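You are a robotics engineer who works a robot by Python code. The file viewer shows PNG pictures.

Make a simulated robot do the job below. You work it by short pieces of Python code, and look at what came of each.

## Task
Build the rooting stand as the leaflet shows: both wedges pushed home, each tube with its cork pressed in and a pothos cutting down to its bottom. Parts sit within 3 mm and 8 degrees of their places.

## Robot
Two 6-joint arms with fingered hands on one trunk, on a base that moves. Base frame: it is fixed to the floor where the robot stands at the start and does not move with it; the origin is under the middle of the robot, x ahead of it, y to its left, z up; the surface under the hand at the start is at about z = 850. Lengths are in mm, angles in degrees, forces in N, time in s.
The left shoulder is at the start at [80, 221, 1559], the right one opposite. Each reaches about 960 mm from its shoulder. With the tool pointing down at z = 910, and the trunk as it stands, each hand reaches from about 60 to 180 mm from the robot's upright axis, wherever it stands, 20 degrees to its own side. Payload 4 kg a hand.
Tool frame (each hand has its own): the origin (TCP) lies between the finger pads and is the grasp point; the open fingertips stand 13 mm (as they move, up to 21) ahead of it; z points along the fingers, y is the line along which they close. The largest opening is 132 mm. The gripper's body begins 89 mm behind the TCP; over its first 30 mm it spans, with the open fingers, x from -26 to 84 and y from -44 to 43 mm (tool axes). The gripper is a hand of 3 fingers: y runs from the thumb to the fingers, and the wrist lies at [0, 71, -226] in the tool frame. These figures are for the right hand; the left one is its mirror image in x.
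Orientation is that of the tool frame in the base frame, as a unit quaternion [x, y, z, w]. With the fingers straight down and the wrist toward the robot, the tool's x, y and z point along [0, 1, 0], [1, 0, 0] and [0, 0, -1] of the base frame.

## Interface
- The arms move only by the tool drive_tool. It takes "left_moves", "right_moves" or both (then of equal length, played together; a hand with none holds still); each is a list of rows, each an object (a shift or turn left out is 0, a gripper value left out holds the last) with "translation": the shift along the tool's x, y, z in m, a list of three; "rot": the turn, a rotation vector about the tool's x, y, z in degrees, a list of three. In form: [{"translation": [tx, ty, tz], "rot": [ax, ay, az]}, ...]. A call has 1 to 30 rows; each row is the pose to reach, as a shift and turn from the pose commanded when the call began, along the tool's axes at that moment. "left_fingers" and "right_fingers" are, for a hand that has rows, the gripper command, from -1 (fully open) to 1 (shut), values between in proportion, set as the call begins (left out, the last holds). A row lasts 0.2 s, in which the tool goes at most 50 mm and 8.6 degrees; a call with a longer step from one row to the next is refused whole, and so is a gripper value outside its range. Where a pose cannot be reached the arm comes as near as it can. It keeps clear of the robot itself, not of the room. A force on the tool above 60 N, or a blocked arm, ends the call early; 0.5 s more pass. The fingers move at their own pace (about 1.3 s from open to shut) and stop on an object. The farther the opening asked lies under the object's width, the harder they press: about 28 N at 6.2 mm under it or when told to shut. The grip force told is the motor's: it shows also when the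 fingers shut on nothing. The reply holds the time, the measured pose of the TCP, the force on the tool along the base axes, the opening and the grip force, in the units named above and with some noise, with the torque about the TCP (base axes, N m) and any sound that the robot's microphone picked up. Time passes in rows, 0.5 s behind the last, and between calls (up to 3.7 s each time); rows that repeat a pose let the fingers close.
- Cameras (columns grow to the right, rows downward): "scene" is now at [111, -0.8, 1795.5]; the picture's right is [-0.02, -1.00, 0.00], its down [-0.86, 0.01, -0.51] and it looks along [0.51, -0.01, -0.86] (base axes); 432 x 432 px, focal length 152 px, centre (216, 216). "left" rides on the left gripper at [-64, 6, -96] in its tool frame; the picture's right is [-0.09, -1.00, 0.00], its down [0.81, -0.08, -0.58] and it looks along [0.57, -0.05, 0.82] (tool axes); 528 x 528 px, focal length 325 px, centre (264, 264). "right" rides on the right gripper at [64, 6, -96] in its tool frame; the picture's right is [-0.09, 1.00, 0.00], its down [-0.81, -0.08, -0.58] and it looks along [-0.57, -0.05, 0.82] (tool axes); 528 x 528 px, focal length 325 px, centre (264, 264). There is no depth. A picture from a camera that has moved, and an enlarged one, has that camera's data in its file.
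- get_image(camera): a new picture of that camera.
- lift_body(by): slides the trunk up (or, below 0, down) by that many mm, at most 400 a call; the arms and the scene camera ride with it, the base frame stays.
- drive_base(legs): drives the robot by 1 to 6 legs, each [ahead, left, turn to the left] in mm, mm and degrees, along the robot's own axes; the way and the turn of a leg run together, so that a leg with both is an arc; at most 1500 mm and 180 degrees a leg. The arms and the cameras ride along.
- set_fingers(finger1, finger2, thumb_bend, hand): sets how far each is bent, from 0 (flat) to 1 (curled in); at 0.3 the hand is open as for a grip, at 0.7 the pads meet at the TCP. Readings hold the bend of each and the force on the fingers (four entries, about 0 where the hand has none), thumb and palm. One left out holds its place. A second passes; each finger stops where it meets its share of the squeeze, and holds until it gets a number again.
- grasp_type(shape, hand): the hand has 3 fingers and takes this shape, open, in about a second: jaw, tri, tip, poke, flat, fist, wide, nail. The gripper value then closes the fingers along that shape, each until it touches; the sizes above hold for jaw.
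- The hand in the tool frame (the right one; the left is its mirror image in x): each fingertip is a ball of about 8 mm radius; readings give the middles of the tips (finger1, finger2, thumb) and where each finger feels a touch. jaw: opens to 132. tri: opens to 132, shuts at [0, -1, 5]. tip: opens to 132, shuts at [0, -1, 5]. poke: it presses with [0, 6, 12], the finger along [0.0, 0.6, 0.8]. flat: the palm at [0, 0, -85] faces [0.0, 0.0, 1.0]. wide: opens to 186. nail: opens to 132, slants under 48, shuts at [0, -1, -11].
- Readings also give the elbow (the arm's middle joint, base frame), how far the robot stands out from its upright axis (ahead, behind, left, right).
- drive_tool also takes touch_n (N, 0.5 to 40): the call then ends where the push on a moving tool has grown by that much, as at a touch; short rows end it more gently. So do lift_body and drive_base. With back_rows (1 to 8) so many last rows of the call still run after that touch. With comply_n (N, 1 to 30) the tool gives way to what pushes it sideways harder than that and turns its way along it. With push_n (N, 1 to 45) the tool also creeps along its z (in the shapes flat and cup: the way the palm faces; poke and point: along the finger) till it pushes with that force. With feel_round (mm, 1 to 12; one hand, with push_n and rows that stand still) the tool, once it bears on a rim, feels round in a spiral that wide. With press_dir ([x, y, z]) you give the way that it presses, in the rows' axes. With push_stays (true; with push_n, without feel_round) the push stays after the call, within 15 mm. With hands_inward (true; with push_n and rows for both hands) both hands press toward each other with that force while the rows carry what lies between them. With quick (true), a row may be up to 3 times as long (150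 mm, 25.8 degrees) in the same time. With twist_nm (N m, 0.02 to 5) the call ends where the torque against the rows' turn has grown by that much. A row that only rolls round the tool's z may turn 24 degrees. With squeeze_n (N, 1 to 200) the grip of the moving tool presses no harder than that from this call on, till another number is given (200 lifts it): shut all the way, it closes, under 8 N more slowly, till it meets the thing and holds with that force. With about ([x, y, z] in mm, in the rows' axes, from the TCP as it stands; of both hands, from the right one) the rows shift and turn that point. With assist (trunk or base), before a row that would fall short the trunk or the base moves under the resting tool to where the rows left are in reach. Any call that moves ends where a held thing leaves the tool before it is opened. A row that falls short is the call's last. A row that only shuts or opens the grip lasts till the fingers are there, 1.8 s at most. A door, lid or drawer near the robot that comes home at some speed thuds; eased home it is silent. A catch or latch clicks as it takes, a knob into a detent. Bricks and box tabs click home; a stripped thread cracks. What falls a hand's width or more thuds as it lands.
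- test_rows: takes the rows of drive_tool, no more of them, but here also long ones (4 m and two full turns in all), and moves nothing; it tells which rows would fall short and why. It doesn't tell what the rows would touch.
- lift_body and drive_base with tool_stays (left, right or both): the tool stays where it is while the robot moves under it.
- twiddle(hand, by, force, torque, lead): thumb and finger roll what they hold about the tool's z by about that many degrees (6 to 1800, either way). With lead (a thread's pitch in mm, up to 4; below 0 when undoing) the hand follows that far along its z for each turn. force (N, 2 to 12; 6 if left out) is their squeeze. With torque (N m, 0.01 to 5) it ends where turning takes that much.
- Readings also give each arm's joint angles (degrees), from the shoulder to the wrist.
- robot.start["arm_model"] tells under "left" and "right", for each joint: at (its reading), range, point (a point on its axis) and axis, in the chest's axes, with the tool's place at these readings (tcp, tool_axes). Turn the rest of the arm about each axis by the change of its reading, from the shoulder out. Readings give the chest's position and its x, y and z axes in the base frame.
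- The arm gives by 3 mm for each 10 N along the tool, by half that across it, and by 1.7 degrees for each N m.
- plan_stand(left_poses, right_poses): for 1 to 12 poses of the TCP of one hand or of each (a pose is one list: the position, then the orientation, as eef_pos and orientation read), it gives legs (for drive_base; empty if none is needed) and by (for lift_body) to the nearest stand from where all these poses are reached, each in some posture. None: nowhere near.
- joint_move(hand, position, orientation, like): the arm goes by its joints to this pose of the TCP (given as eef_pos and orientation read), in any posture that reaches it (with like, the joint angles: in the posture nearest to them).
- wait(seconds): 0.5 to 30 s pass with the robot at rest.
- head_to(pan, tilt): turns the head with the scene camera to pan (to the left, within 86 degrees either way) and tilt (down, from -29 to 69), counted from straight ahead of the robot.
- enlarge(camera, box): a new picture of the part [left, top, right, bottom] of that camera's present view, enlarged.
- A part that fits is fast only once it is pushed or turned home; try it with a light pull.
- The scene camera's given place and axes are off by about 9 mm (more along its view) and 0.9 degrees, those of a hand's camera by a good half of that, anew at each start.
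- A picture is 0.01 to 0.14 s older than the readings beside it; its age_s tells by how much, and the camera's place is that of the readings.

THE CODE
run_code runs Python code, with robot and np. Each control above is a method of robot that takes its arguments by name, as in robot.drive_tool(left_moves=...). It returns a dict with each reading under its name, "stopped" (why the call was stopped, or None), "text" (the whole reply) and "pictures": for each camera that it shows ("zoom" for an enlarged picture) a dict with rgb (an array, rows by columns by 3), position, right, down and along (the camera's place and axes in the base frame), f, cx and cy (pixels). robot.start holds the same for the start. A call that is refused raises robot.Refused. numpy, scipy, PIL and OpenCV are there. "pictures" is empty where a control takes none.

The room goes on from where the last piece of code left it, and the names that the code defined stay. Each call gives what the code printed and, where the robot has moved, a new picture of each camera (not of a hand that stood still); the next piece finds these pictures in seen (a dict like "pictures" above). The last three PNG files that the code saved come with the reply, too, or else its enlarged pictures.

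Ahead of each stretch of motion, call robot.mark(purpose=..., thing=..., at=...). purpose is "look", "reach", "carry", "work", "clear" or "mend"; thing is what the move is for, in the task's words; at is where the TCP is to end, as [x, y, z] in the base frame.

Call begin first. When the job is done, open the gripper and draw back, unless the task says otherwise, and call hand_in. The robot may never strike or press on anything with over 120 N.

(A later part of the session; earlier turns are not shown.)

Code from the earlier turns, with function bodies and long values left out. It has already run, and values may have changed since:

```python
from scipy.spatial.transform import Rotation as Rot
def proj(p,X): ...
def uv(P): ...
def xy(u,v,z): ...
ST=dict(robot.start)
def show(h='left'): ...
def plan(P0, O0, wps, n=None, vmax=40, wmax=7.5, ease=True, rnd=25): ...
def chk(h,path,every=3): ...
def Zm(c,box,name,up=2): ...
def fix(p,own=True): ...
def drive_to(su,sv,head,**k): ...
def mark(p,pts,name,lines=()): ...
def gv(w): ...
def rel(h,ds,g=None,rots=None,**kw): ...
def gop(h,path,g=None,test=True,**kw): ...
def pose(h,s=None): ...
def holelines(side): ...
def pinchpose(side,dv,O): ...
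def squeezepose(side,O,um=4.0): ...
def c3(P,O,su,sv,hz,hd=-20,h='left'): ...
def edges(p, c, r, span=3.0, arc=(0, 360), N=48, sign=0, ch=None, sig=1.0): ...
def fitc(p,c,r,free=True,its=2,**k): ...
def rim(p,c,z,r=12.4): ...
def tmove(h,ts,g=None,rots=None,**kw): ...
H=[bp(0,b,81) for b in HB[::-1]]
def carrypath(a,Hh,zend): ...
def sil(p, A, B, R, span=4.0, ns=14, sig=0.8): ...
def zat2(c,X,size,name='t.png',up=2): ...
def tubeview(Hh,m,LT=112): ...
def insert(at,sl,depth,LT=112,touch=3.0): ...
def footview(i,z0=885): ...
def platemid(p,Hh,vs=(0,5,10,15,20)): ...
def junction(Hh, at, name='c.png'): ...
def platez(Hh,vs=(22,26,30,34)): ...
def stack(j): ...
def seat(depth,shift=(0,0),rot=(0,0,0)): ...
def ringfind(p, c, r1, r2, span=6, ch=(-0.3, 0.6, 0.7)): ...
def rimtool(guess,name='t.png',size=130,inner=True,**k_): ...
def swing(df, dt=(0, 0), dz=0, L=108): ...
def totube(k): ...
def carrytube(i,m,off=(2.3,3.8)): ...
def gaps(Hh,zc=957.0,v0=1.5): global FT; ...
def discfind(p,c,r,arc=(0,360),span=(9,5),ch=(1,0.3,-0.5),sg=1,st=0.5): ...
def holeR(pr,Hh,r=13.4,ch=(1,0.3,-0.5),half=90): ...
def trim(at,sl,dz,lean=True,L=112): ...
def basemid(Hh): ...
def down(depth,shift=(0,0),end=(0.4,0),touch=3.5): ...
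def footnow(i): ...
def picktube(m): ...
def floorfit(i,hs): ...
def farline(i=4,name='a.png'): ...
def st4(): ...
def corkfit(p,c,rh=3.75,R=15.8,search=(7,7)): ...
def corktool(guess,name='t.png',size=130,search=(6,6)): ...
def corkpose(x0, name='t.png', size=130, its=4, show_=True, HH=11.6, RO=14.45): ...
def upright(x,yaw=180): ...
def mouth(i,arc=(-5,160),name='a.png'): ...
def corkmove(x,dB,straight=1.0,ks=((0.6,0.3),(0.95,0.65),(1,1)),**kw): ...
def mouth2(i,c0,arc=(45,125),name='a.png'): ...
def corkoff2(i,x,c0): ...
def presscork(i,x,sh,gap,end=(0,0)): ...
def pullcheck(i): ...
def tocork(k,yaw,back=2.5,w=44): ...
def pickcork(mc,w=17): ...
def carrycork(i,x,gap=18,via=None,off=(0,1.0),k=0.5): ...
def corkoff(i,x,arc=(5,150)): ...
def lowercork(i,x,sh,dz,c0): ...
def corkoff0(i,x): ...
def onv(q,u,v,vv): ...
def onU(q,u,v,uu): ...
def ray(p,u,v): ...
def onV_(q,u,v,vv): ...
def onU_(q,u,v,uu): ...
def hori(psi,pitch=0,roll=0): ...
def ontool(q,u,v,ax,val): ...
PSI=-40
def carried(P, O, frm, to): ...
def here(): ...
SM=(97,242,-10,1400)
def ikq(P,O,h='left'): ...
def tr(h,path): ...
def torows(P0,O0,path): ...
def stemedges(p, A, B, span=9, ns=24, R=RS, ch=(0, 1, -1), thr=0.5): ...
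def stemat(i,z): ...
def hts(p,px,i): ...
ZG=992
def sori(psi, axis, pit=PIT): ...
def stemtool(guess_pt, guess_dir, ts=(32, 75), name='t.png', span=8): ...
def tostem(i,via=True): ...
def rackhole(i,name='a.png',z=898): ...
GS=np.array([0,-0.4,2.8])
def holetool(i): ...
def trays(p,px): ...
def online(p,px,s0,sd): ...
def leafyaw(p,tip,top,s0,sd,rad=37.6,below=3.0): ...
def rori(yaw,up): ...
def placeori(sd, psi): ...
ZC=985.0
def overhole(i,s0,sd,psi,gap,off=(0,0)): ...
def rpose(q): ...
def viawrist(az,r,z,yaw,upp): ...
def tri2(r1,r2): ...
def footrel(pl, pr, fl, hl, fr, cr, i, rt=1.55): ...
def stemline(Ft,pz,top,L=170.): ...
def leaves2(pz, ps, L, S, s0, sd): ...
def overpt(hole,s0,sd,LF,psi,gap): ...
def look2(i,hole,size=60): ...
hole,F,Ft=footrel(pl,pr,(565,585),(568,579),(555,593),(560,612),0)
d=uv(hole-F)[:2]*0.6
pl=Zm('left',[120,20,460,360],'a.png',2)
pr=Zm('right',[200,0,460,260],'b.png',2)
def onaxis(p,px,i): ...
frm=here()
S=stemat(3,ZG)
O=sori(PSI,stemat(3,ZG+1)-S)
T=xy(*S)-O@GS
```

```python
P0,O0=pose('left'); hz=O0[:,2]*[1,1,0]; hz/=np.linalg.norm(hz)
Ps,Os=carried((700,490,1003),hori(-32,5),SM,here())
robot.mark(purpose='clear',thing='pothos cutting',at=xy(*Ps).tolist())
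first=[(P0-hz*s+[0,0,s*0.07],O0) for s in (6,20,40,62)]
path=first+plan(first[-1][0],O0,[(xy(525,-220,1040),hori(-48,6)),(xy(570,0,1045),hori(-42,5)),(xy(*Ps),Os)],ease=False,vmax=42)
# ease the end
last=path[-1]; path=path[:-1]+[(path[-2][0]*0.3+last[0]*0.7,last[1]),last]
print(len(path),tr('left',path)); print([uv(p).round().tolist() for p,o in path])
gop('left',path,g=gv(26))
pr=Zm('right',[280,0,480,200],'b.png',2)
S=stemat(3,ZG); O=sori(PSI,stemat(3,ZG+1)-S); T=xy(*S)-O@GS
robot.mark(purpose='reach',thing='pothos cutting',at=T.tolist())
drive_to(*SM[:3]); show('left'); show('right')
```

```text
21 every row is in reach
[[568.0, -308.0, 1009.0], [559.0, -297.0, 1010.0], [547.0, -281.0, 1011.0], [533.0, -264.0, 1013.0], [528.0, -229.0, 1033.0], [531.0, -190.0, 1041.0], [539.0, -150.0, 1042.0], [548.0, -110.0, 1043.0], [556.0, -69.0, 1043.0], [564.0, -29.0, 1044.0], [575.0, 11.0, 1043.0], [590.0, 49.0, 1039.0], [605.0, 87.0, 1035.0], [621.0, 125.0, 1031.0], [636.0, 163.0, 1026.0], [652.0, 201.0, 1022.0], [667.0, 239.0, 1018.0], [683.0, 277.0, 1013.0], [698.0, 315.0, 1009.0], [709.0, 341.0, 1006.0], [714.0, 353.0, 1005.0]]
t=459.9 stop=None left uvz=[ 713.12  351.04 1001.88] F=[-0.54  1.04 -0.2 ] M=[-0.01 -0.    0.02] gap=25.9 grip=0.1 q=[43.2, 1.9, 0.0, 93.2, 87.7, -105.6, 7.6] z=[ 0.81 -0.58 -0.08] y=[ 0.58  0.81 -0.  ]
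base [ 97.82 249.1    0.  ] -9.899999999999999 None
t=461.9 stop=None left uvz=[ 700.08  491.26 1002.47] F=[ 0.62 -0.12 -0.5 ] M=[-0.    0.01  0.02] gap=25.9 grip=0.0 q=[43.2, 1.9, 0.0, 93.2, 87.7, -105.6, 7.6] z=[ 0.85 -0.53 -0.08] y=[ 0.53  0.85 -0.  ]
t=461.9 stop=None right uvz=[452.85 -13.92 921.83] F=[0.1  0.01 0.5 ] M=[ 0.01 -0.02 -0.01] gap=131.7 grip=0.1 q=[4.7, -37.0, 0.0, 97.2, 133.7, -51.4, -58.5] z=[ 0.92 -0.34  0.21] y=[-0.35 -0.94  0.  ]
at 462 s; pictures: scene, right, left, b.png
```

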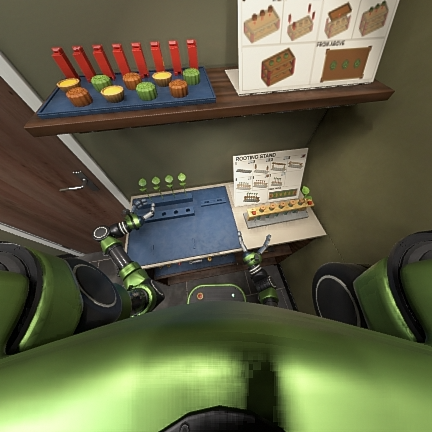

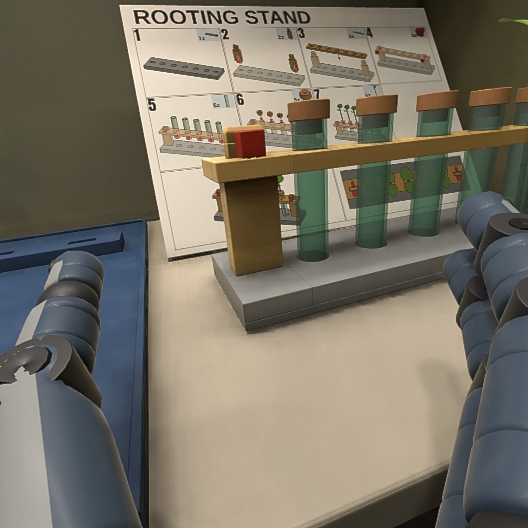

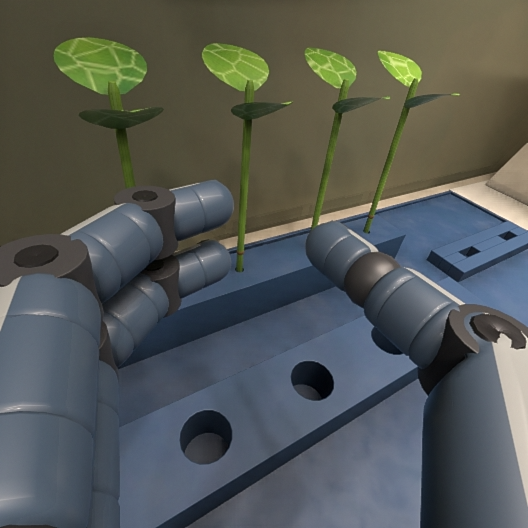

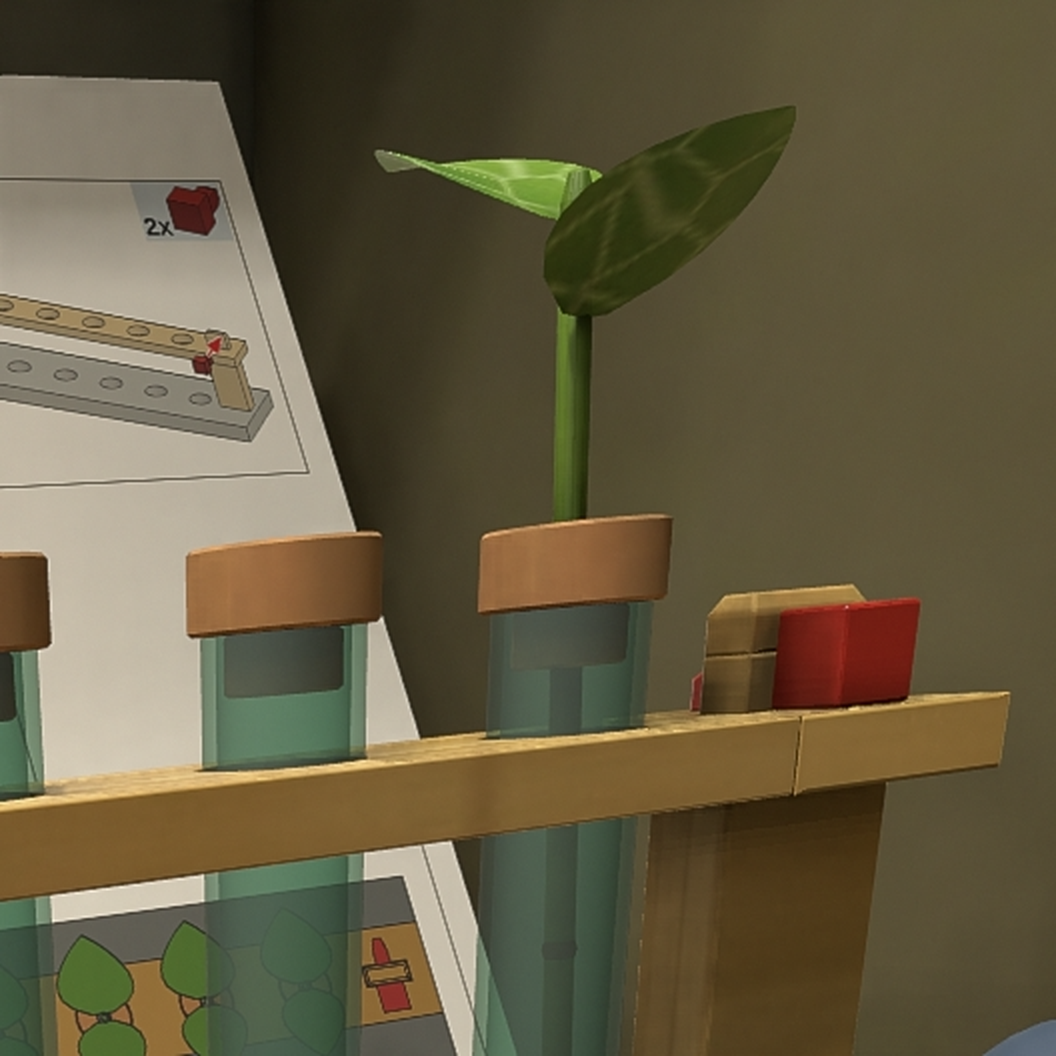

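```python
pr0=pr
ps=zat2('scene',xy(571,-314,1010),50,'s.png',2)
pl=Zm('left',[20,10,320,310],'a.png',2)
pts=[xy(*stemat(i,z)) for i in (3,2) for z in (899,992,1031.5)]
mark(pl,pts,'a.png'); print(proj(fix(pl),np.array(pts)).round())
```

```text
[[ 463. 1007.]
 [ 386.  551.]
 [ 335.  251.]
 [ 774.  914.]
 [ 796.  502.]
 [ 810.  248.]]
at 462 s; pictures: s.png, a.png
```

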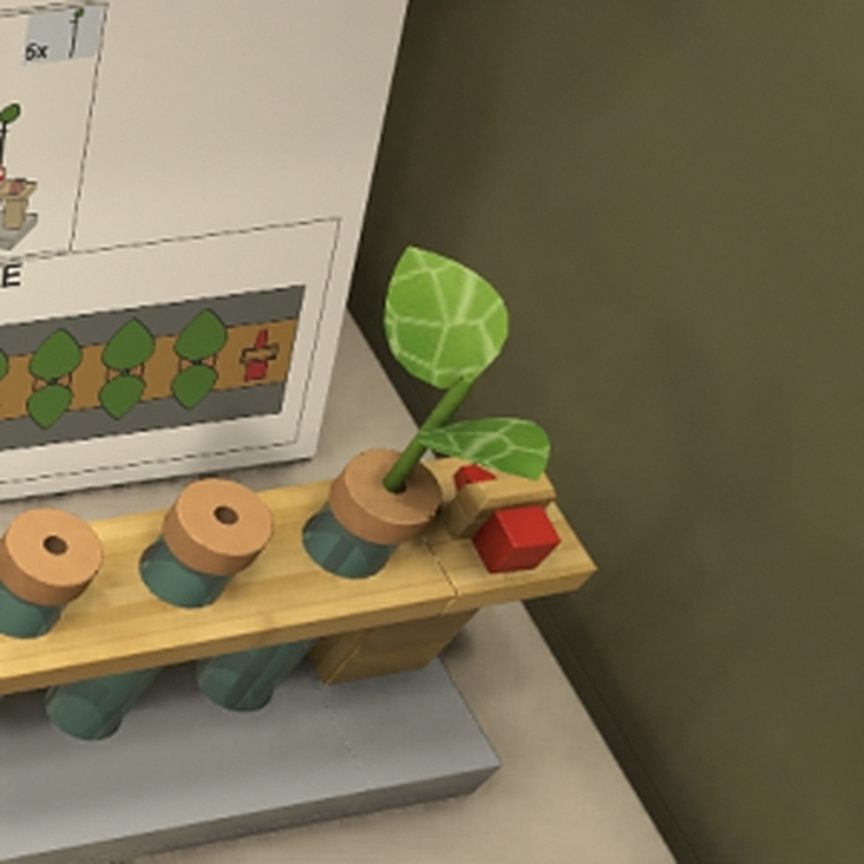

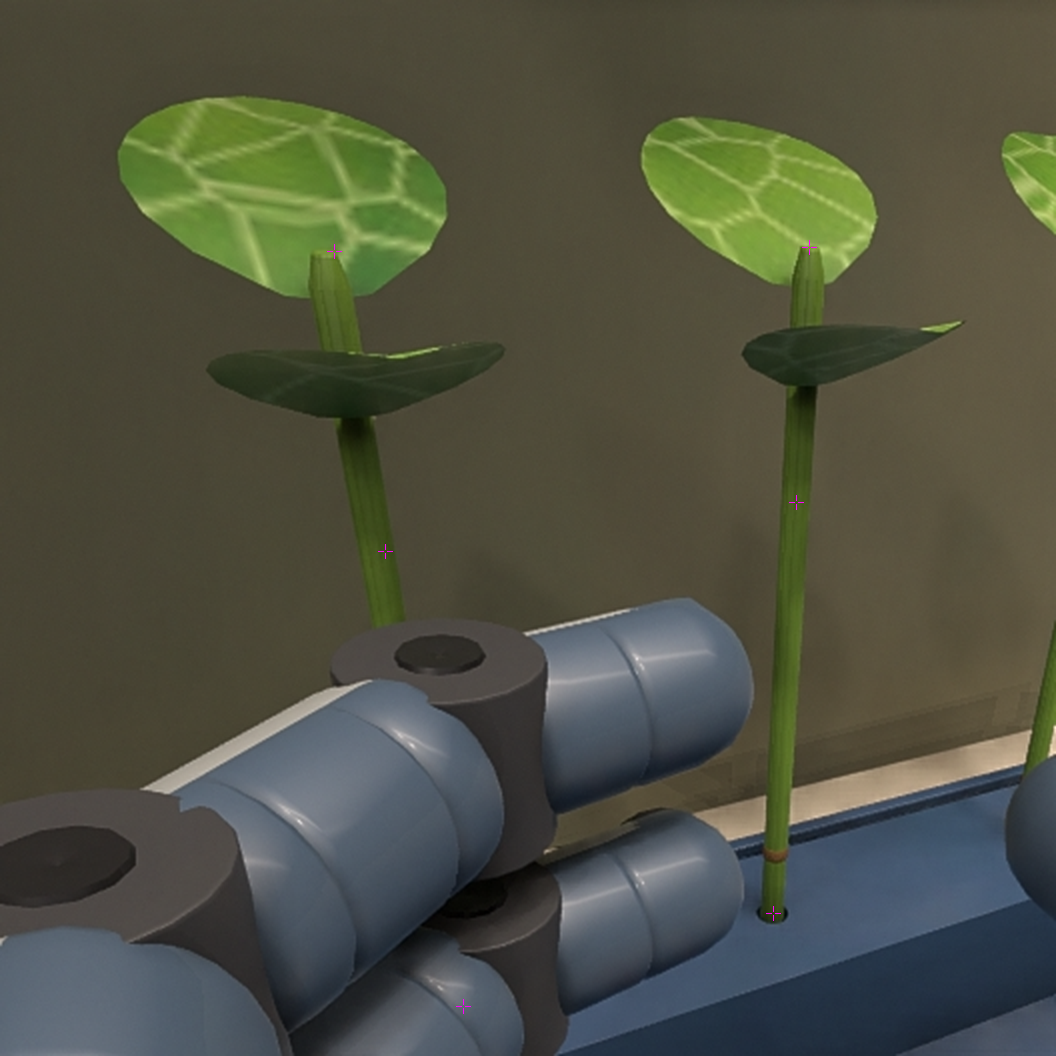

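```python
def placedyaw(pa,A,ps,S,i):
    # pixels of (top, small tip, big tip) in a hand picture and in the head picture
    top=xy(*onaxis(pa,A[0],i)); qs=fix(ps); o,d=ray(qs,*S[0]); w=(top-o)/np.linalg.norm(top-o); R_=Rot.from_rotvec(np.cross(d/np.linalg.norm(d),w)).as_matrix(); out=[]
    for l,s,sg in zip(A[1:],S[1:],(-1,1)):
        o,d=ray(qs,*s); X,e=tri2(ray(fix(pa),*l),(o,R_@d)); x=uv(X-top); out.append(x); print('yaw',round(np.degrees(np.arctan2(sg*x[1],sg*x[0])),1),x.round(1),'miss',round(e,2))
    x=out[1]-out[0]; print('top',uv(top).round(1),'tip to tip',round(np.degrees(np.arctan2(x[1],x[0])),1))
placedyaw(pr0,[(579,169),(795,107),(377,152)],ps,[(463,383),(540,478),(412,246)],0)
P0,O0=pose('left'); S=stemat(3,ZG); ax=stemat(3,ZG+1)-S; O=sori(PSI,ax); T=xy(*S)-O@GS; Op=sori(-37,ax); Tp=T-36*Op[:,2]
path=plan(P0,O0,[(Tp,Op)],n=4); print(uv(Tp),tr('left',path+[(T,O)])); chk('left',path+[(T,O)],1)
```

```text
yaw 8.3 [-34.5  -5.   -1.4] miss 1.34
yaw 5.4 [43.6  4.1 13.2] miss 2.86
top [ 573.2 -312.8 1033.1] tip to tip 6.7
[770.87 537.66 996.85] every row is in reach
0 [ 710.  498. 1002.] wrist [ 560.  679. 1021.] D563 [  43.    5.   90.   87. -106.    7.]
1 [ 735.  514. 1000.] wrist [ 591.  700. 1022.] D590 [  43.   11.   82.   87. -108.    6.]
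2 [761. 531. 998.] wrist [ 622.  721. 1023.] D619 [  43.   17.   74.   85. -110.    5.]
3 [771. 538. 997.] wrist [ 635.  729. 1024.] D631 [  43.   20.   70.   85. -110.    4.]
4 [799. 516. 992.] wrist [ 674.  715. 1019.] D655 [  39.   25.   62.   84. -110.    0.]
at 462 s; pictures: scene
```

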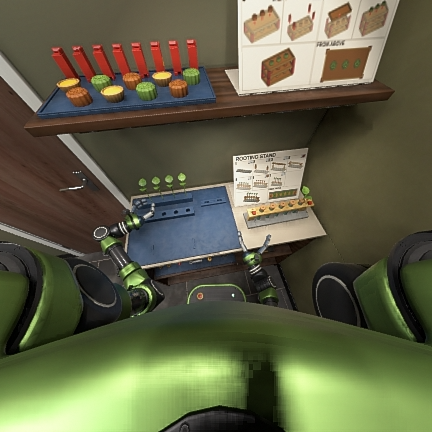

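```python
gop('left',path)
def measure_stem(i,ts=(32,75)):
    P0,O0=pose('left'); S=stemat(i,ZG); ax=stemat(i,ZG+1)-S
    g=O0.T@(xy(*S)-P0); d=-O0.T@xy(*ax); d/=d[0]; g=g-d*g[0]; print('guess',g.round(2),d.round(3))
    a,dd,e=stemtool(g,d,ts); h=holetool(i); return g,a,dd,h,e
g,a,dd,h,e=measure_stem(3)
```

```text
t=463.8 stop=None left uvz=[772.38 537.5  996.05] F=[0.23 0.53 0.5 ] M=[0.02 0.03 0.03] gap=25.9 grip=0.2 q=[43.3, 19.1, 0.0, 71.5, 85.0, -110.6, 4.2] z=[ 0.79 -0.6  -0.13] y=[ 0.6   0.8  -0.02]
guess [ 0.   -1.23 37.45] [ 1.   -0.    0.09]
stem at x=0 [ 0.   -0.3  37.51] slope [1.   0.   0.09] r 2.446 24
hole 3 [797.84 515.25 898.  ] 3.594 0.01 tool [93.  -0.7 45.9]
scaled [797.4 515.7 898.9] [92.18 -0.64 45.16]
at 464 s; pictures: scene, left, t.png, a.png
```

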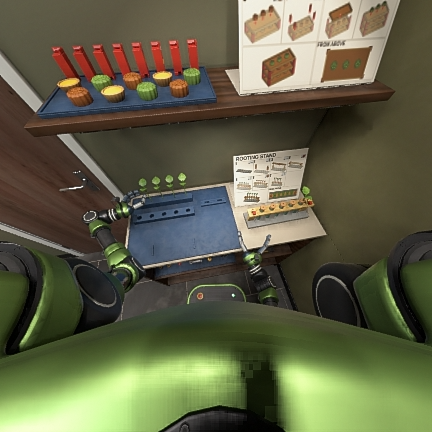

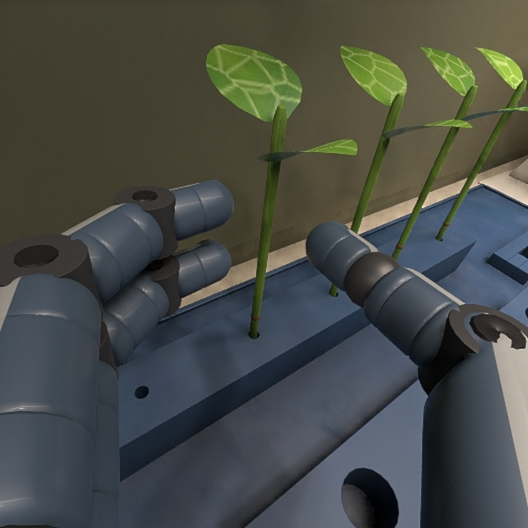

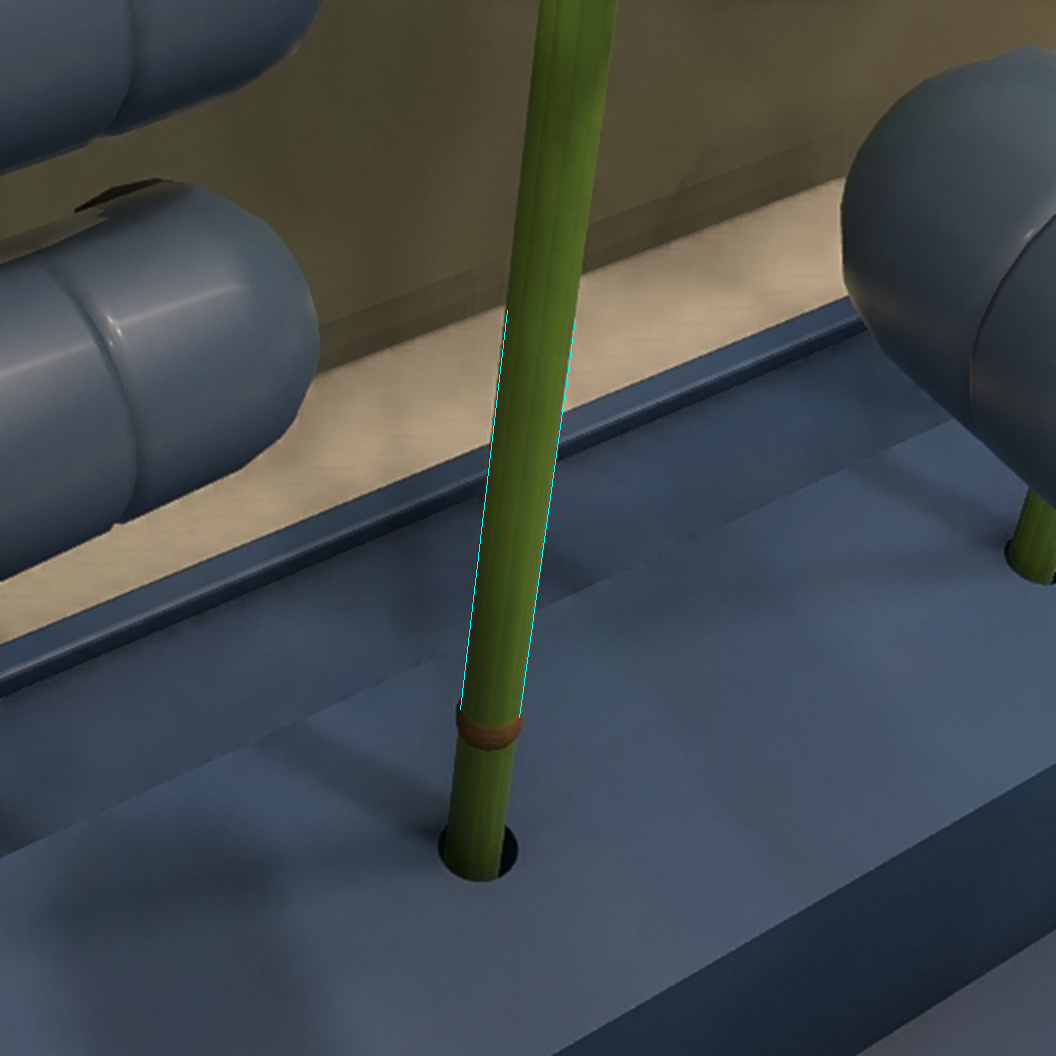

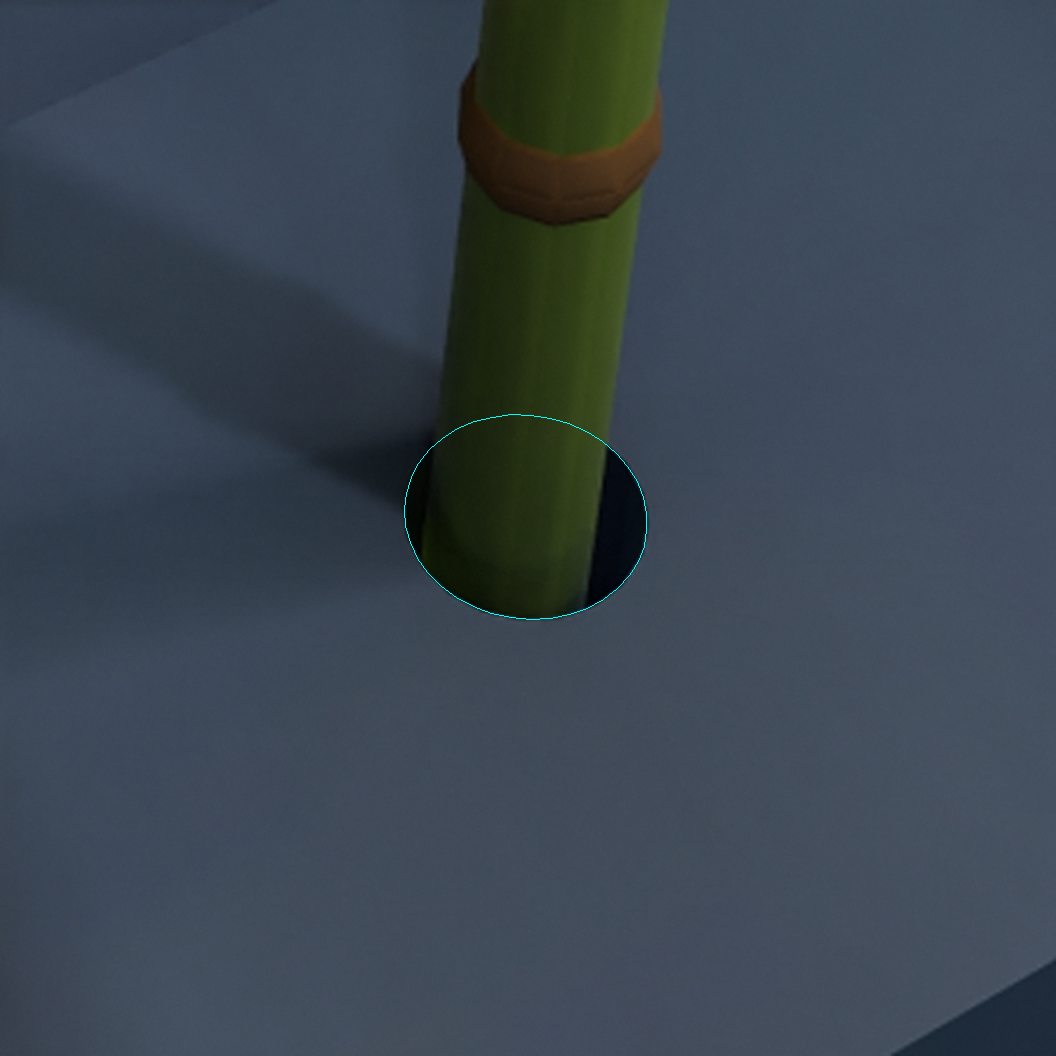

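```python
def depth_of(h): return h[2]+0.85-0.0875*h[0]
def slide_in(a,h,zt=2.6,yt=0.2):
    D=np.array([0,a[1]-yt,depth_of(h)-zt]); print('shift',D.round(2))
    tmove('left',[D*f for f in (0.2,0.55,0.85,0.97,1.0)],g=gv(12))
slide_in(a,h)
g,a,dd,h,e=measure_stem(3); print('depth',depth_of(h))
```

```text
shift [ 0.   -0.5  35.34]
t=465.3 stop=None left uvz=[799.   514.81 993.75] F=[ 0.01 -0.81  0.2 ] M=[-0.02 -0.02  0.02] gap=12.5 grip=0.0 q=[39.6, 21.2, 0.0, 67.7, 84.5, -106.8, 2.7] z=[ 0.79 -0.6  -0.13] y=[ 0.6   0.8  -0.02]
guess [0.   0.73 2.32] [ 1.   -0.    0.09]
stem at x=0 [0.   1.11 2.35] slope [ 1.   -0.    0.09] r 2.442 24
hole 3 [798.27 513.84 898.  ] 3.63 0.01 tool [95.   0.4 12.2]
scaled [797.3 514.8 900.5] [92.63  0.53 10.54]
depth 3.281173470301834
at 465 s; pictures: scene, left, t.png, a.png
```

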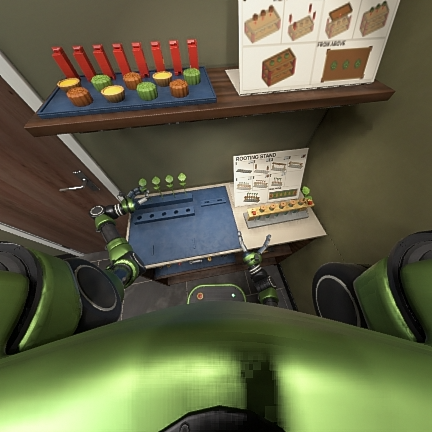

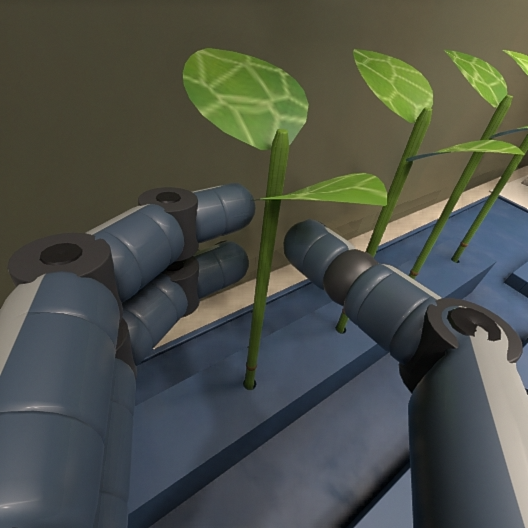

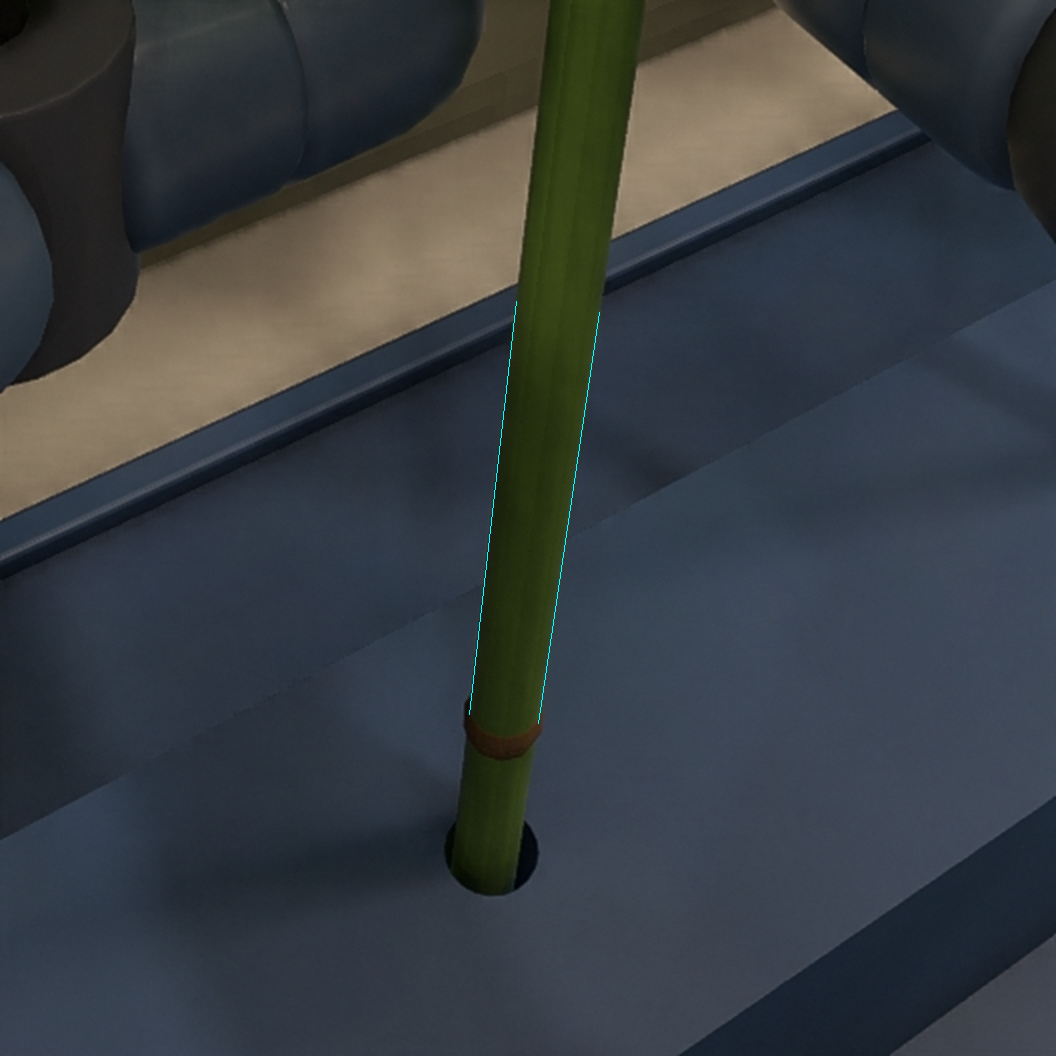

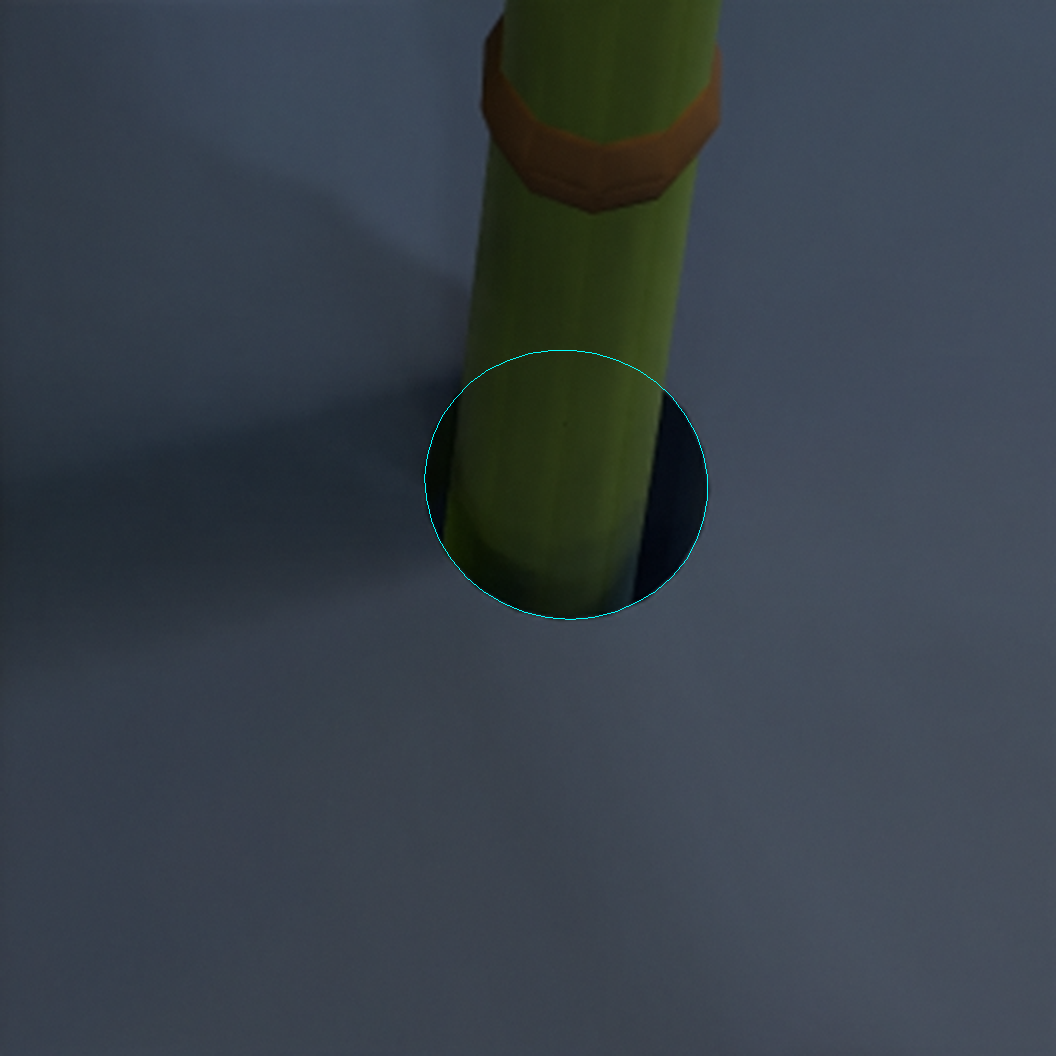

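```python
tmove('left',[(0,0,0)],g=gv(2.5),squeeze_n=7)
print(ST['left_finger forces'],ST['left_fingertips'],ST.get('left_touch'))
a,dd,e=stemtool((0,0.8,3.0),(1,0,0.0875))
```

```text
t=466.4 stop=None left uvz=[798.92 514.83 993.74] F=[0.07 0.21 0.7 ] M=[ 0.03 -0.02  0.  ] gap=3.1 grip=7.0 q=[39.6, 21.2, 0.0, 67.7, 84.5, -106.8, 2.7] z=[ 0.79 -0.6  -0.13] y=[ 0.6   0.8  -0.02]
[2.2, 3.2, 0.0, 0.0, 5.6, 0.1] [[-11.7, 8.0, 5.3], [11.9, 8.1, 5.1], [0.0, -10.3, 2.9]] [[-10.6, 1.9, 1.9], [12.3, 2.7, 4.1], [-0.6, -3.4, 1.9]]
stem at x=0 [0.   0.17 2.95] slope [ 1.   -0.    0.09] r 2.463 24
at 466 s; pictures: scene, left, t.png
```

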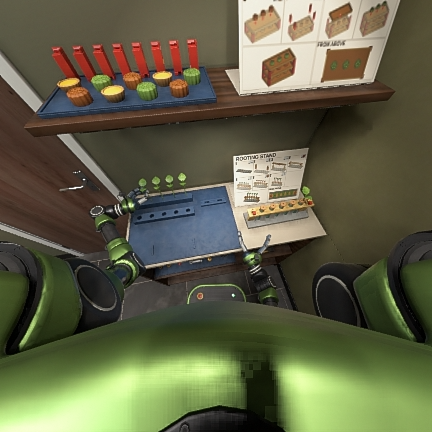

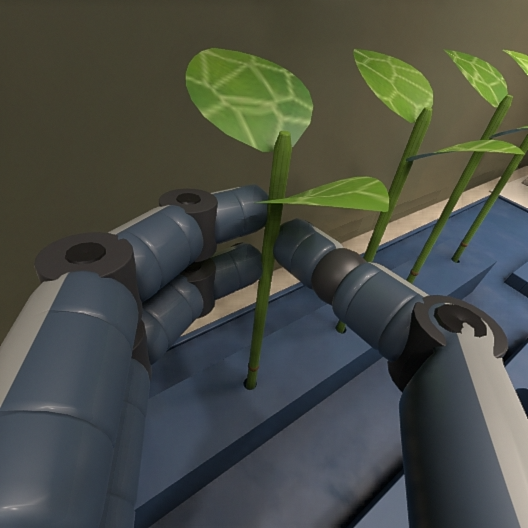

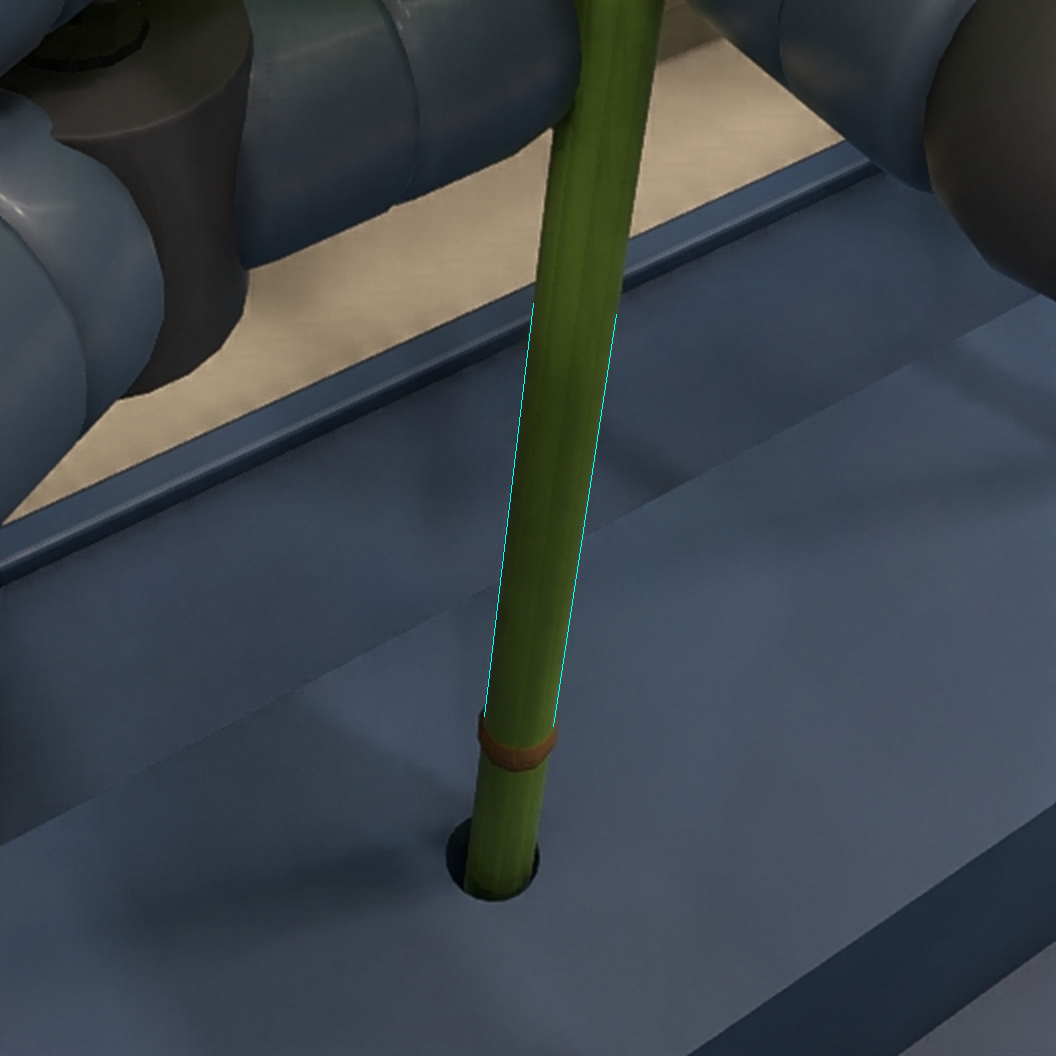

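```python
def carry_cut(j,psi,s0,sd,LF,gap=24,go=True):
    P0,O0=pose('left'); upv=-O0@(sd/np.linalg.norm(sd)); p=uv(P0)
    T,O=overpt(xy(H[j][0],H[j][1],ZC),s0,sd,LF,psi,gap); t=uv(T)
    first=[(P0+upv*s,O0) for s in (5,16,31,48)]
    Pa=first[-1][0]; Om=hori(-39,5)
    wps=[(Pa+upv*14,O0),(xy(p[0]-50,p[1]-25,1085),O0),(xy(690,p[1]-130,1125),Om),(xy(t[0]+8,t[1]+60,t[2]+8),O),(T,O)]
    rest=plan(Pa,O0,wps,ease=False,vmax=42,rnd=22)
    last=rest[-1]; prev=rest[-2]
    rest=rest[:-1]+[(prev[0]*0.35+last[0]*0.65,last[1]),(prev[0]*0.08+last[0]*0.92,last[1]),last]
    rest=[((Pa+rest[0][0])/2+upv*3,O0)]+rest
    path=first+rest
    print(len(path),tr('left',path)); print([uv(q).round().astype(int).tolist() for q,o in path])
    if go:
        robot.mark(purpose='carry',thing='pothos cutting',at=(T-[0,0,gap+111]).tolist()); gop('left',path)
    return path
s0=np.array([0,0.2,2.4]); sd=np.array([1,-0.003,0.095]); LF=132.5
path=carry_cut(1,-44,s0,sd,LF,go=False); chk('left',path,4)
T,O=path[-1]; print(tr('left',path+[(T-[0,0,k],O) for k in (60,135)]))
```

```text
28 every row is in reach
[[799, 515, 999], [800, 515, 1010], [800, 515, 1025], [801, 515, 1042], [790, 509, 1058], [780, 504, 1068], [749, 485, 1085], [728, 453, 1099], [709, 420, 1112], [692, 385, 1123], [682, 346, 1127], [675, 305, 1128], [667, 265, 1130], [659, 225, 1132], [651, 185, 1134], [643, 145, 1135], [636, 105, 1137], [628, 64, 1139], [620, 24, 1141], [612, -16, 1142], [605, -56, 1144], [597, -96, 1146], [589, -137, 1148], [581, -177, 1149], [575, -217, 1148], [571, -243, 1144], [570, -254, 1143], [569, -257, 1142]]
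0 [799. 515. 999.] wrist [ 664.  707. 1026.] D640 [  39.   22.   67.   85. -107.    3.]
4 [ 790.  509. 1058.] wrist [ 655.  701. 1085.] D599 [  39.   20.   80.   88. -107.   14.]
8 [ 709.  420. 1112.] wrist [ 577.  614. 1134.] D482 [  34.    5.  108.   91. -103.   27.]
12 [ 667.  265. 1130.] wrist [ 540.  464. 1150.] D415 [ 12.  -5. 122.  83. -85.  31.]
16 [ 636.  105. 1137.] wrist [ 514.  306. 1158.] D416 [-16.  -3. 122.  68. -63.  39.]
20 [ 605.  -56. 1144.] wrist [ 488.  148. 1165.] D475 [-38.   8. 110.  52. -47.  49.]
24 [ 575. -217. 1148.] wrist [ 462.  -10. 1169.] D577 [-52.  25.  86.  44. -34.  53.]
27 [ 569. -257. 1142.] wrist [ 457.  -50. 1164.] D609 [-54.  30.  77.  45. -29.  51.]
every row is in reach
at 466 s; pictures: scene
```

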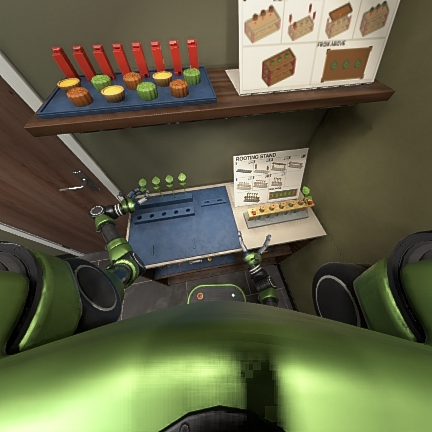

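```python
path=carry_cut(1,-44,s0,sd,LF)
hole=xy(H[1][0],H[1][1],ZC)
def look3(hole,size=100,dz=12):
    pl=zat2('left',hole+[0,0,dz],size,'a.png',2)
    q=robot.get_image(camera='right')['pictures']['right']; q['cam']='right'; c=proj(fix(q),np.array([hole+[0,0,dz]])).ravel()
    x0=int(np.clip(c[0]-size/2,0,528-size)); y0=int(np.clip(c[1]-size/2,0,528-size)); pr=Zm('right',[x0,y0,x0+size,y0+size],'b.png',2)
    pz=Zm('left',[150,20,450,320],'c.png',2)
    return pl,pr,pz
pl,pr,pz=look3(hole)
```

```text
28 every row is in reach
[[799, 515, 999], [800, 515, 1010], [800, 515, 1025], [801, 515, 1042], [790, 509, 1058], [780, 504, 1068], [749, 485, 1085], [728, 453, 1099], [709, 420, 1112], [692, 385, 1123], [682, 346, 1127], [675, 305, 1128], [667, 265, 1130], [659, 225, 1132], [651, 185, 1134], [643, 145, 1135], [636, 105, 1137], [628, 64, 1139], [620, 24, 1141], [612, -16, 1142], [605, -56, 1144], [597, -96, 1146], [589, -137, 1148], [581, -177, 1149], [575, -217, 1148], [571, -243, 1144], [570, -254, 1143], [569, -257, 1142]]
  > heard: thud, thud
  > stopped in row 18 (left hand): the held thing left the tool; the commanded pose is now the measured one
Traceback (most recent call last):
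  File "code300", line 1, in <module>
    path=carry_cut(1,-44,s0,sd,LF)
  File "code299", line 14, in carry_cut
    robot.mark(purpose='carry',thing='pothos cutting',at=(T-[0,0,gap+111]).tolist()); gop('left',path)
                                                                                      ~~~^^^^^^^^^^^^^
  File "code34", line 13, in gop
    r=upd(robot.drive_tool(**a)); show(h); extra(r); return r
  File "code79", line 8, in upd
    extra(r); raise Stop(r['stopped'])
              ^^^^^^^^^^^^^^^^^^^^^^^^
Stop: stopped in row 18 (left hand): the held thing left the tool; the commanded pose is now the measured one
at 470 s; pictures: scene, left
```

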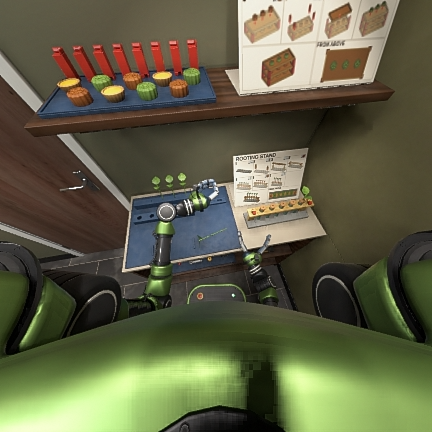

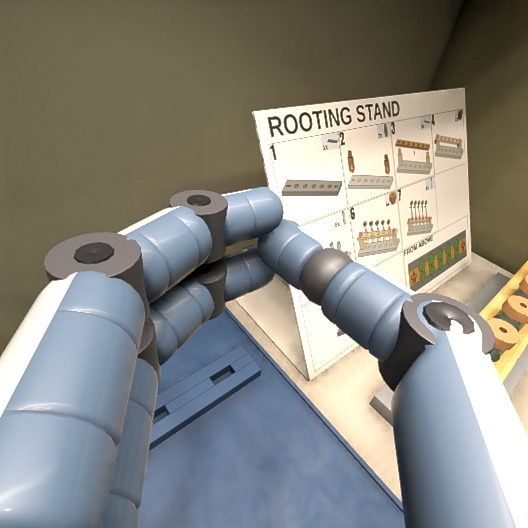

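```python
show('left'); print(ST['text'][:1500])
ps=Zm('scene',[180,205,244,269],'s.png',2)
ps2=Zm('scene',[120,150,330,290],'s2.png',2)
```

```text
t=470.3 stop=stopped in row 18 (left hand): the held thing left the tool; the commanded pose is now the measured one left uvz=[ 645.    161.67 1136.24] F=[0.08 0.92 0.2 ] M=[-0.02 -0.01 -0.06] gap=0.0 grip=7.3 q=[-7.4, -5.7, 0.0, 124.6, 72.9, -68.9, 36.6] z=[ 0.76 -0.65 -0.09] y=[ 0.65  0.76 -0.  ]
time: 470.3
left_eef_pos: [657.9, 72.1, 1137.4]
left_orientation: [0.299, 0.676, -0.277, 0.614]
left_wrist_force: [0.2, 0.9, 0.2]
left_moment: [-0.02, -0.01, -0.06]
left_finger_gap: 0.0
left_gripper_force: 7.3
left_shape: tip
left_bend: [0.72, 0.72, 0.73]
left_finger forces: [0.1, 0.1, 0.0, 0.0, 0.0, 0.0]
left_fingertips: [[-12.2, 4.0, 5.0], [11.7, 4.0, 4.4], [-0.3, -4.8, 2.4]]
left_joint angles: [-7.4, -5.7, 0.0, 124.6, 72.9, -68.9, 36.6]
left_elbow: [271.0, 421.4, 1024.9]
right_eef_pos: [445.3, -74.1, 923.0]
right_orientation: [0.61, -0.152, 0.754, 0.188]
right_wrist_force: [1.3, -0.1, -0.3]
right_moment: [-0.01, 0.02, -0.02]
right_finger_gap: 131.7
right_gripper_force: 0.0
right_shape: jaw
right_bend: [0.3, 0.3, 0.3]
right_finger forces: [0.0, 0.0, 0.0, 0.0, 0.1, 0.0]
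right_fingertips: [[12.1, 73.4, 4.8], [-12.0, 74.3, 5.2], [-0.3, -75.1, 4.0]]
right_joint angles: [4.8, -37.0, 0.0, 97.2, 133.7, -51.4, -58.5]
right_elbow: [-43.3, 73.1, 1078.5]
left joints allow a turn about the tool's z of: [240.0, -90.0]
trunk travel left (down, up): [-654.0, 186.0]
robot x, y, heading: [129.5, 234.1, -17.4]
stands out: [570.0, 290.0, 302.0, 298.0]
chest position: [131.1, 234.5, 1402.1]
chest axes: [[0.9537, -0.3008, -0.0006], [0.3008, 0.9537, -0.0003], [0.0006, 0.0002, 1.0]]
head pan, tilt: [-0.9, 59.1]
heard: thud, thud
stopped in row 18 (left hand): the held thing left the tool; the commanded pose is now the measured one
at 470 s; pictures: s.png, s2.png
```

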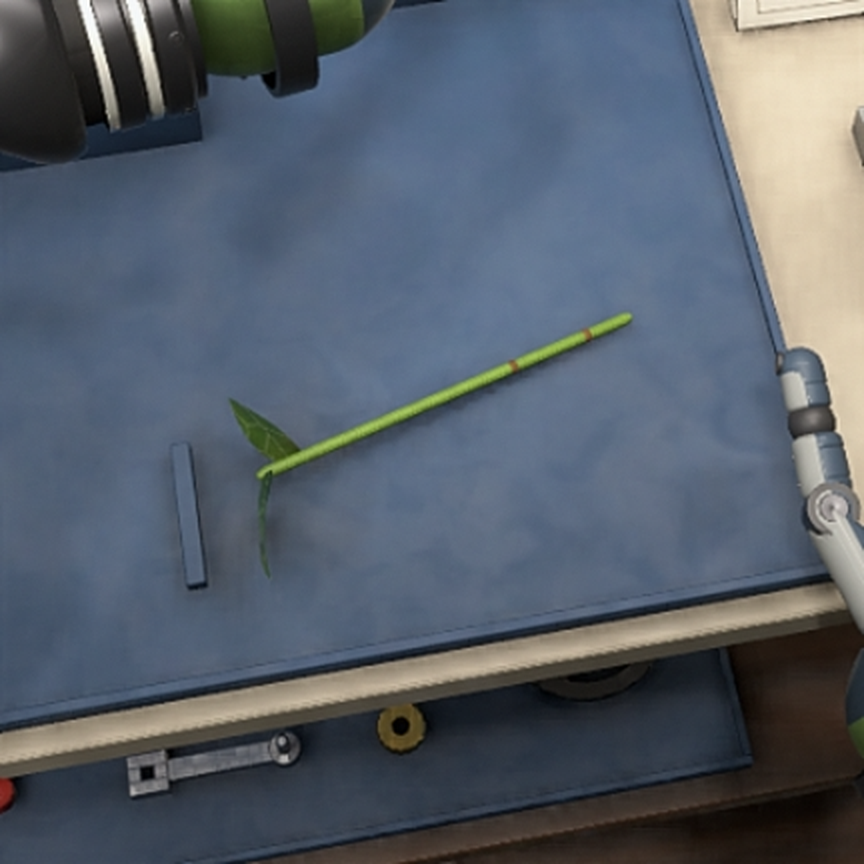

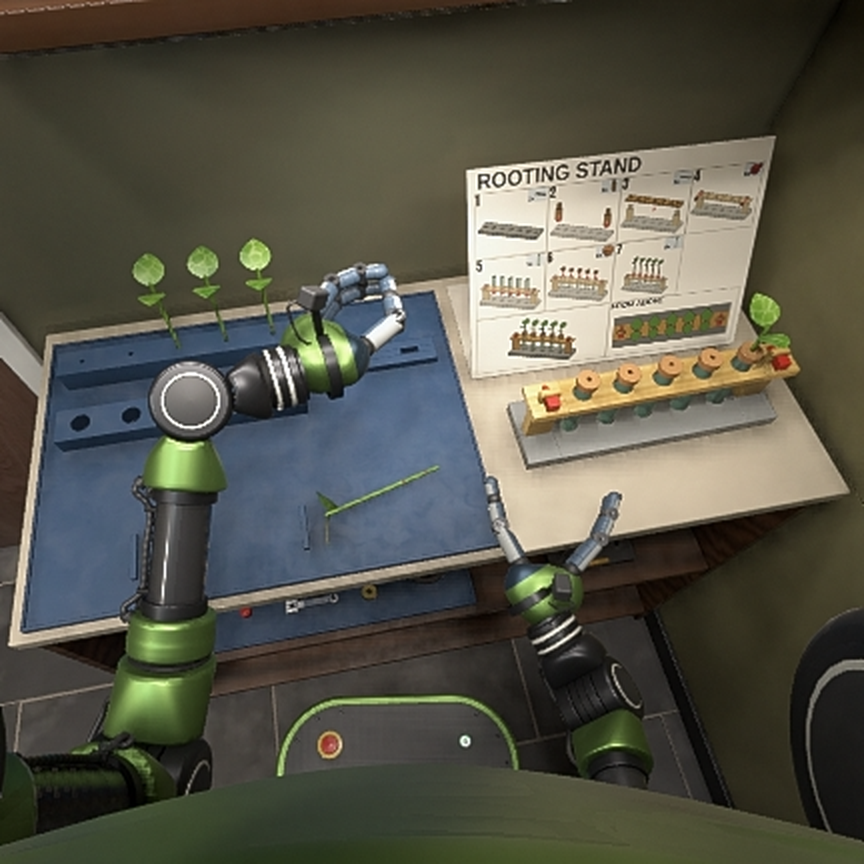

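```python
print([(j['range']) for j in robot.start['arm_model']['left']['joints']] if 'joints' in robot.start['arm_model']['left'] else robot.start['arm_model']['left'].keys())
def onz(p,px,z):
    o,d=ray(fix(p),*px); return uv(o+d*(z-o[2])/d[2])
ftt=onz(ps,(632,317),862.3)
for z in (862.3,870,878):
    tp=onz(ps,(259,475),z); print(z,tp.round(1),np.linalg.norm(tp-ftt).round(1),onz(ps,(230,399),z).round(1),onz(ps,(268,577),z).round(1))
print(ftt, onz(ps,(180,447),870),onz(ps,(196,583),870))
```

```text
dict_keys(['at', 'range', 'point', 'axis', 'slides', 'tcp', 'tool_axes'])
862.3 [505.2 268.6 862.3] 169.7 [540.7 275.7 862.3] [462.1 271.  862.3]
870 [502.1 268.2 870. ] 170.3 [537.3 275.3 870. ] [459.4 270.7 870. ]
878 [498.9 267.9 878. ] 171.3 [533.7 274.9 878. ] [456.6 270.3 878. ]
[544.6 103.5 862.3] [520.35 298.01 870.  ] [462.53 298.69 870.  ]
at 470 s; pictures: none, as the robot has not moved
```

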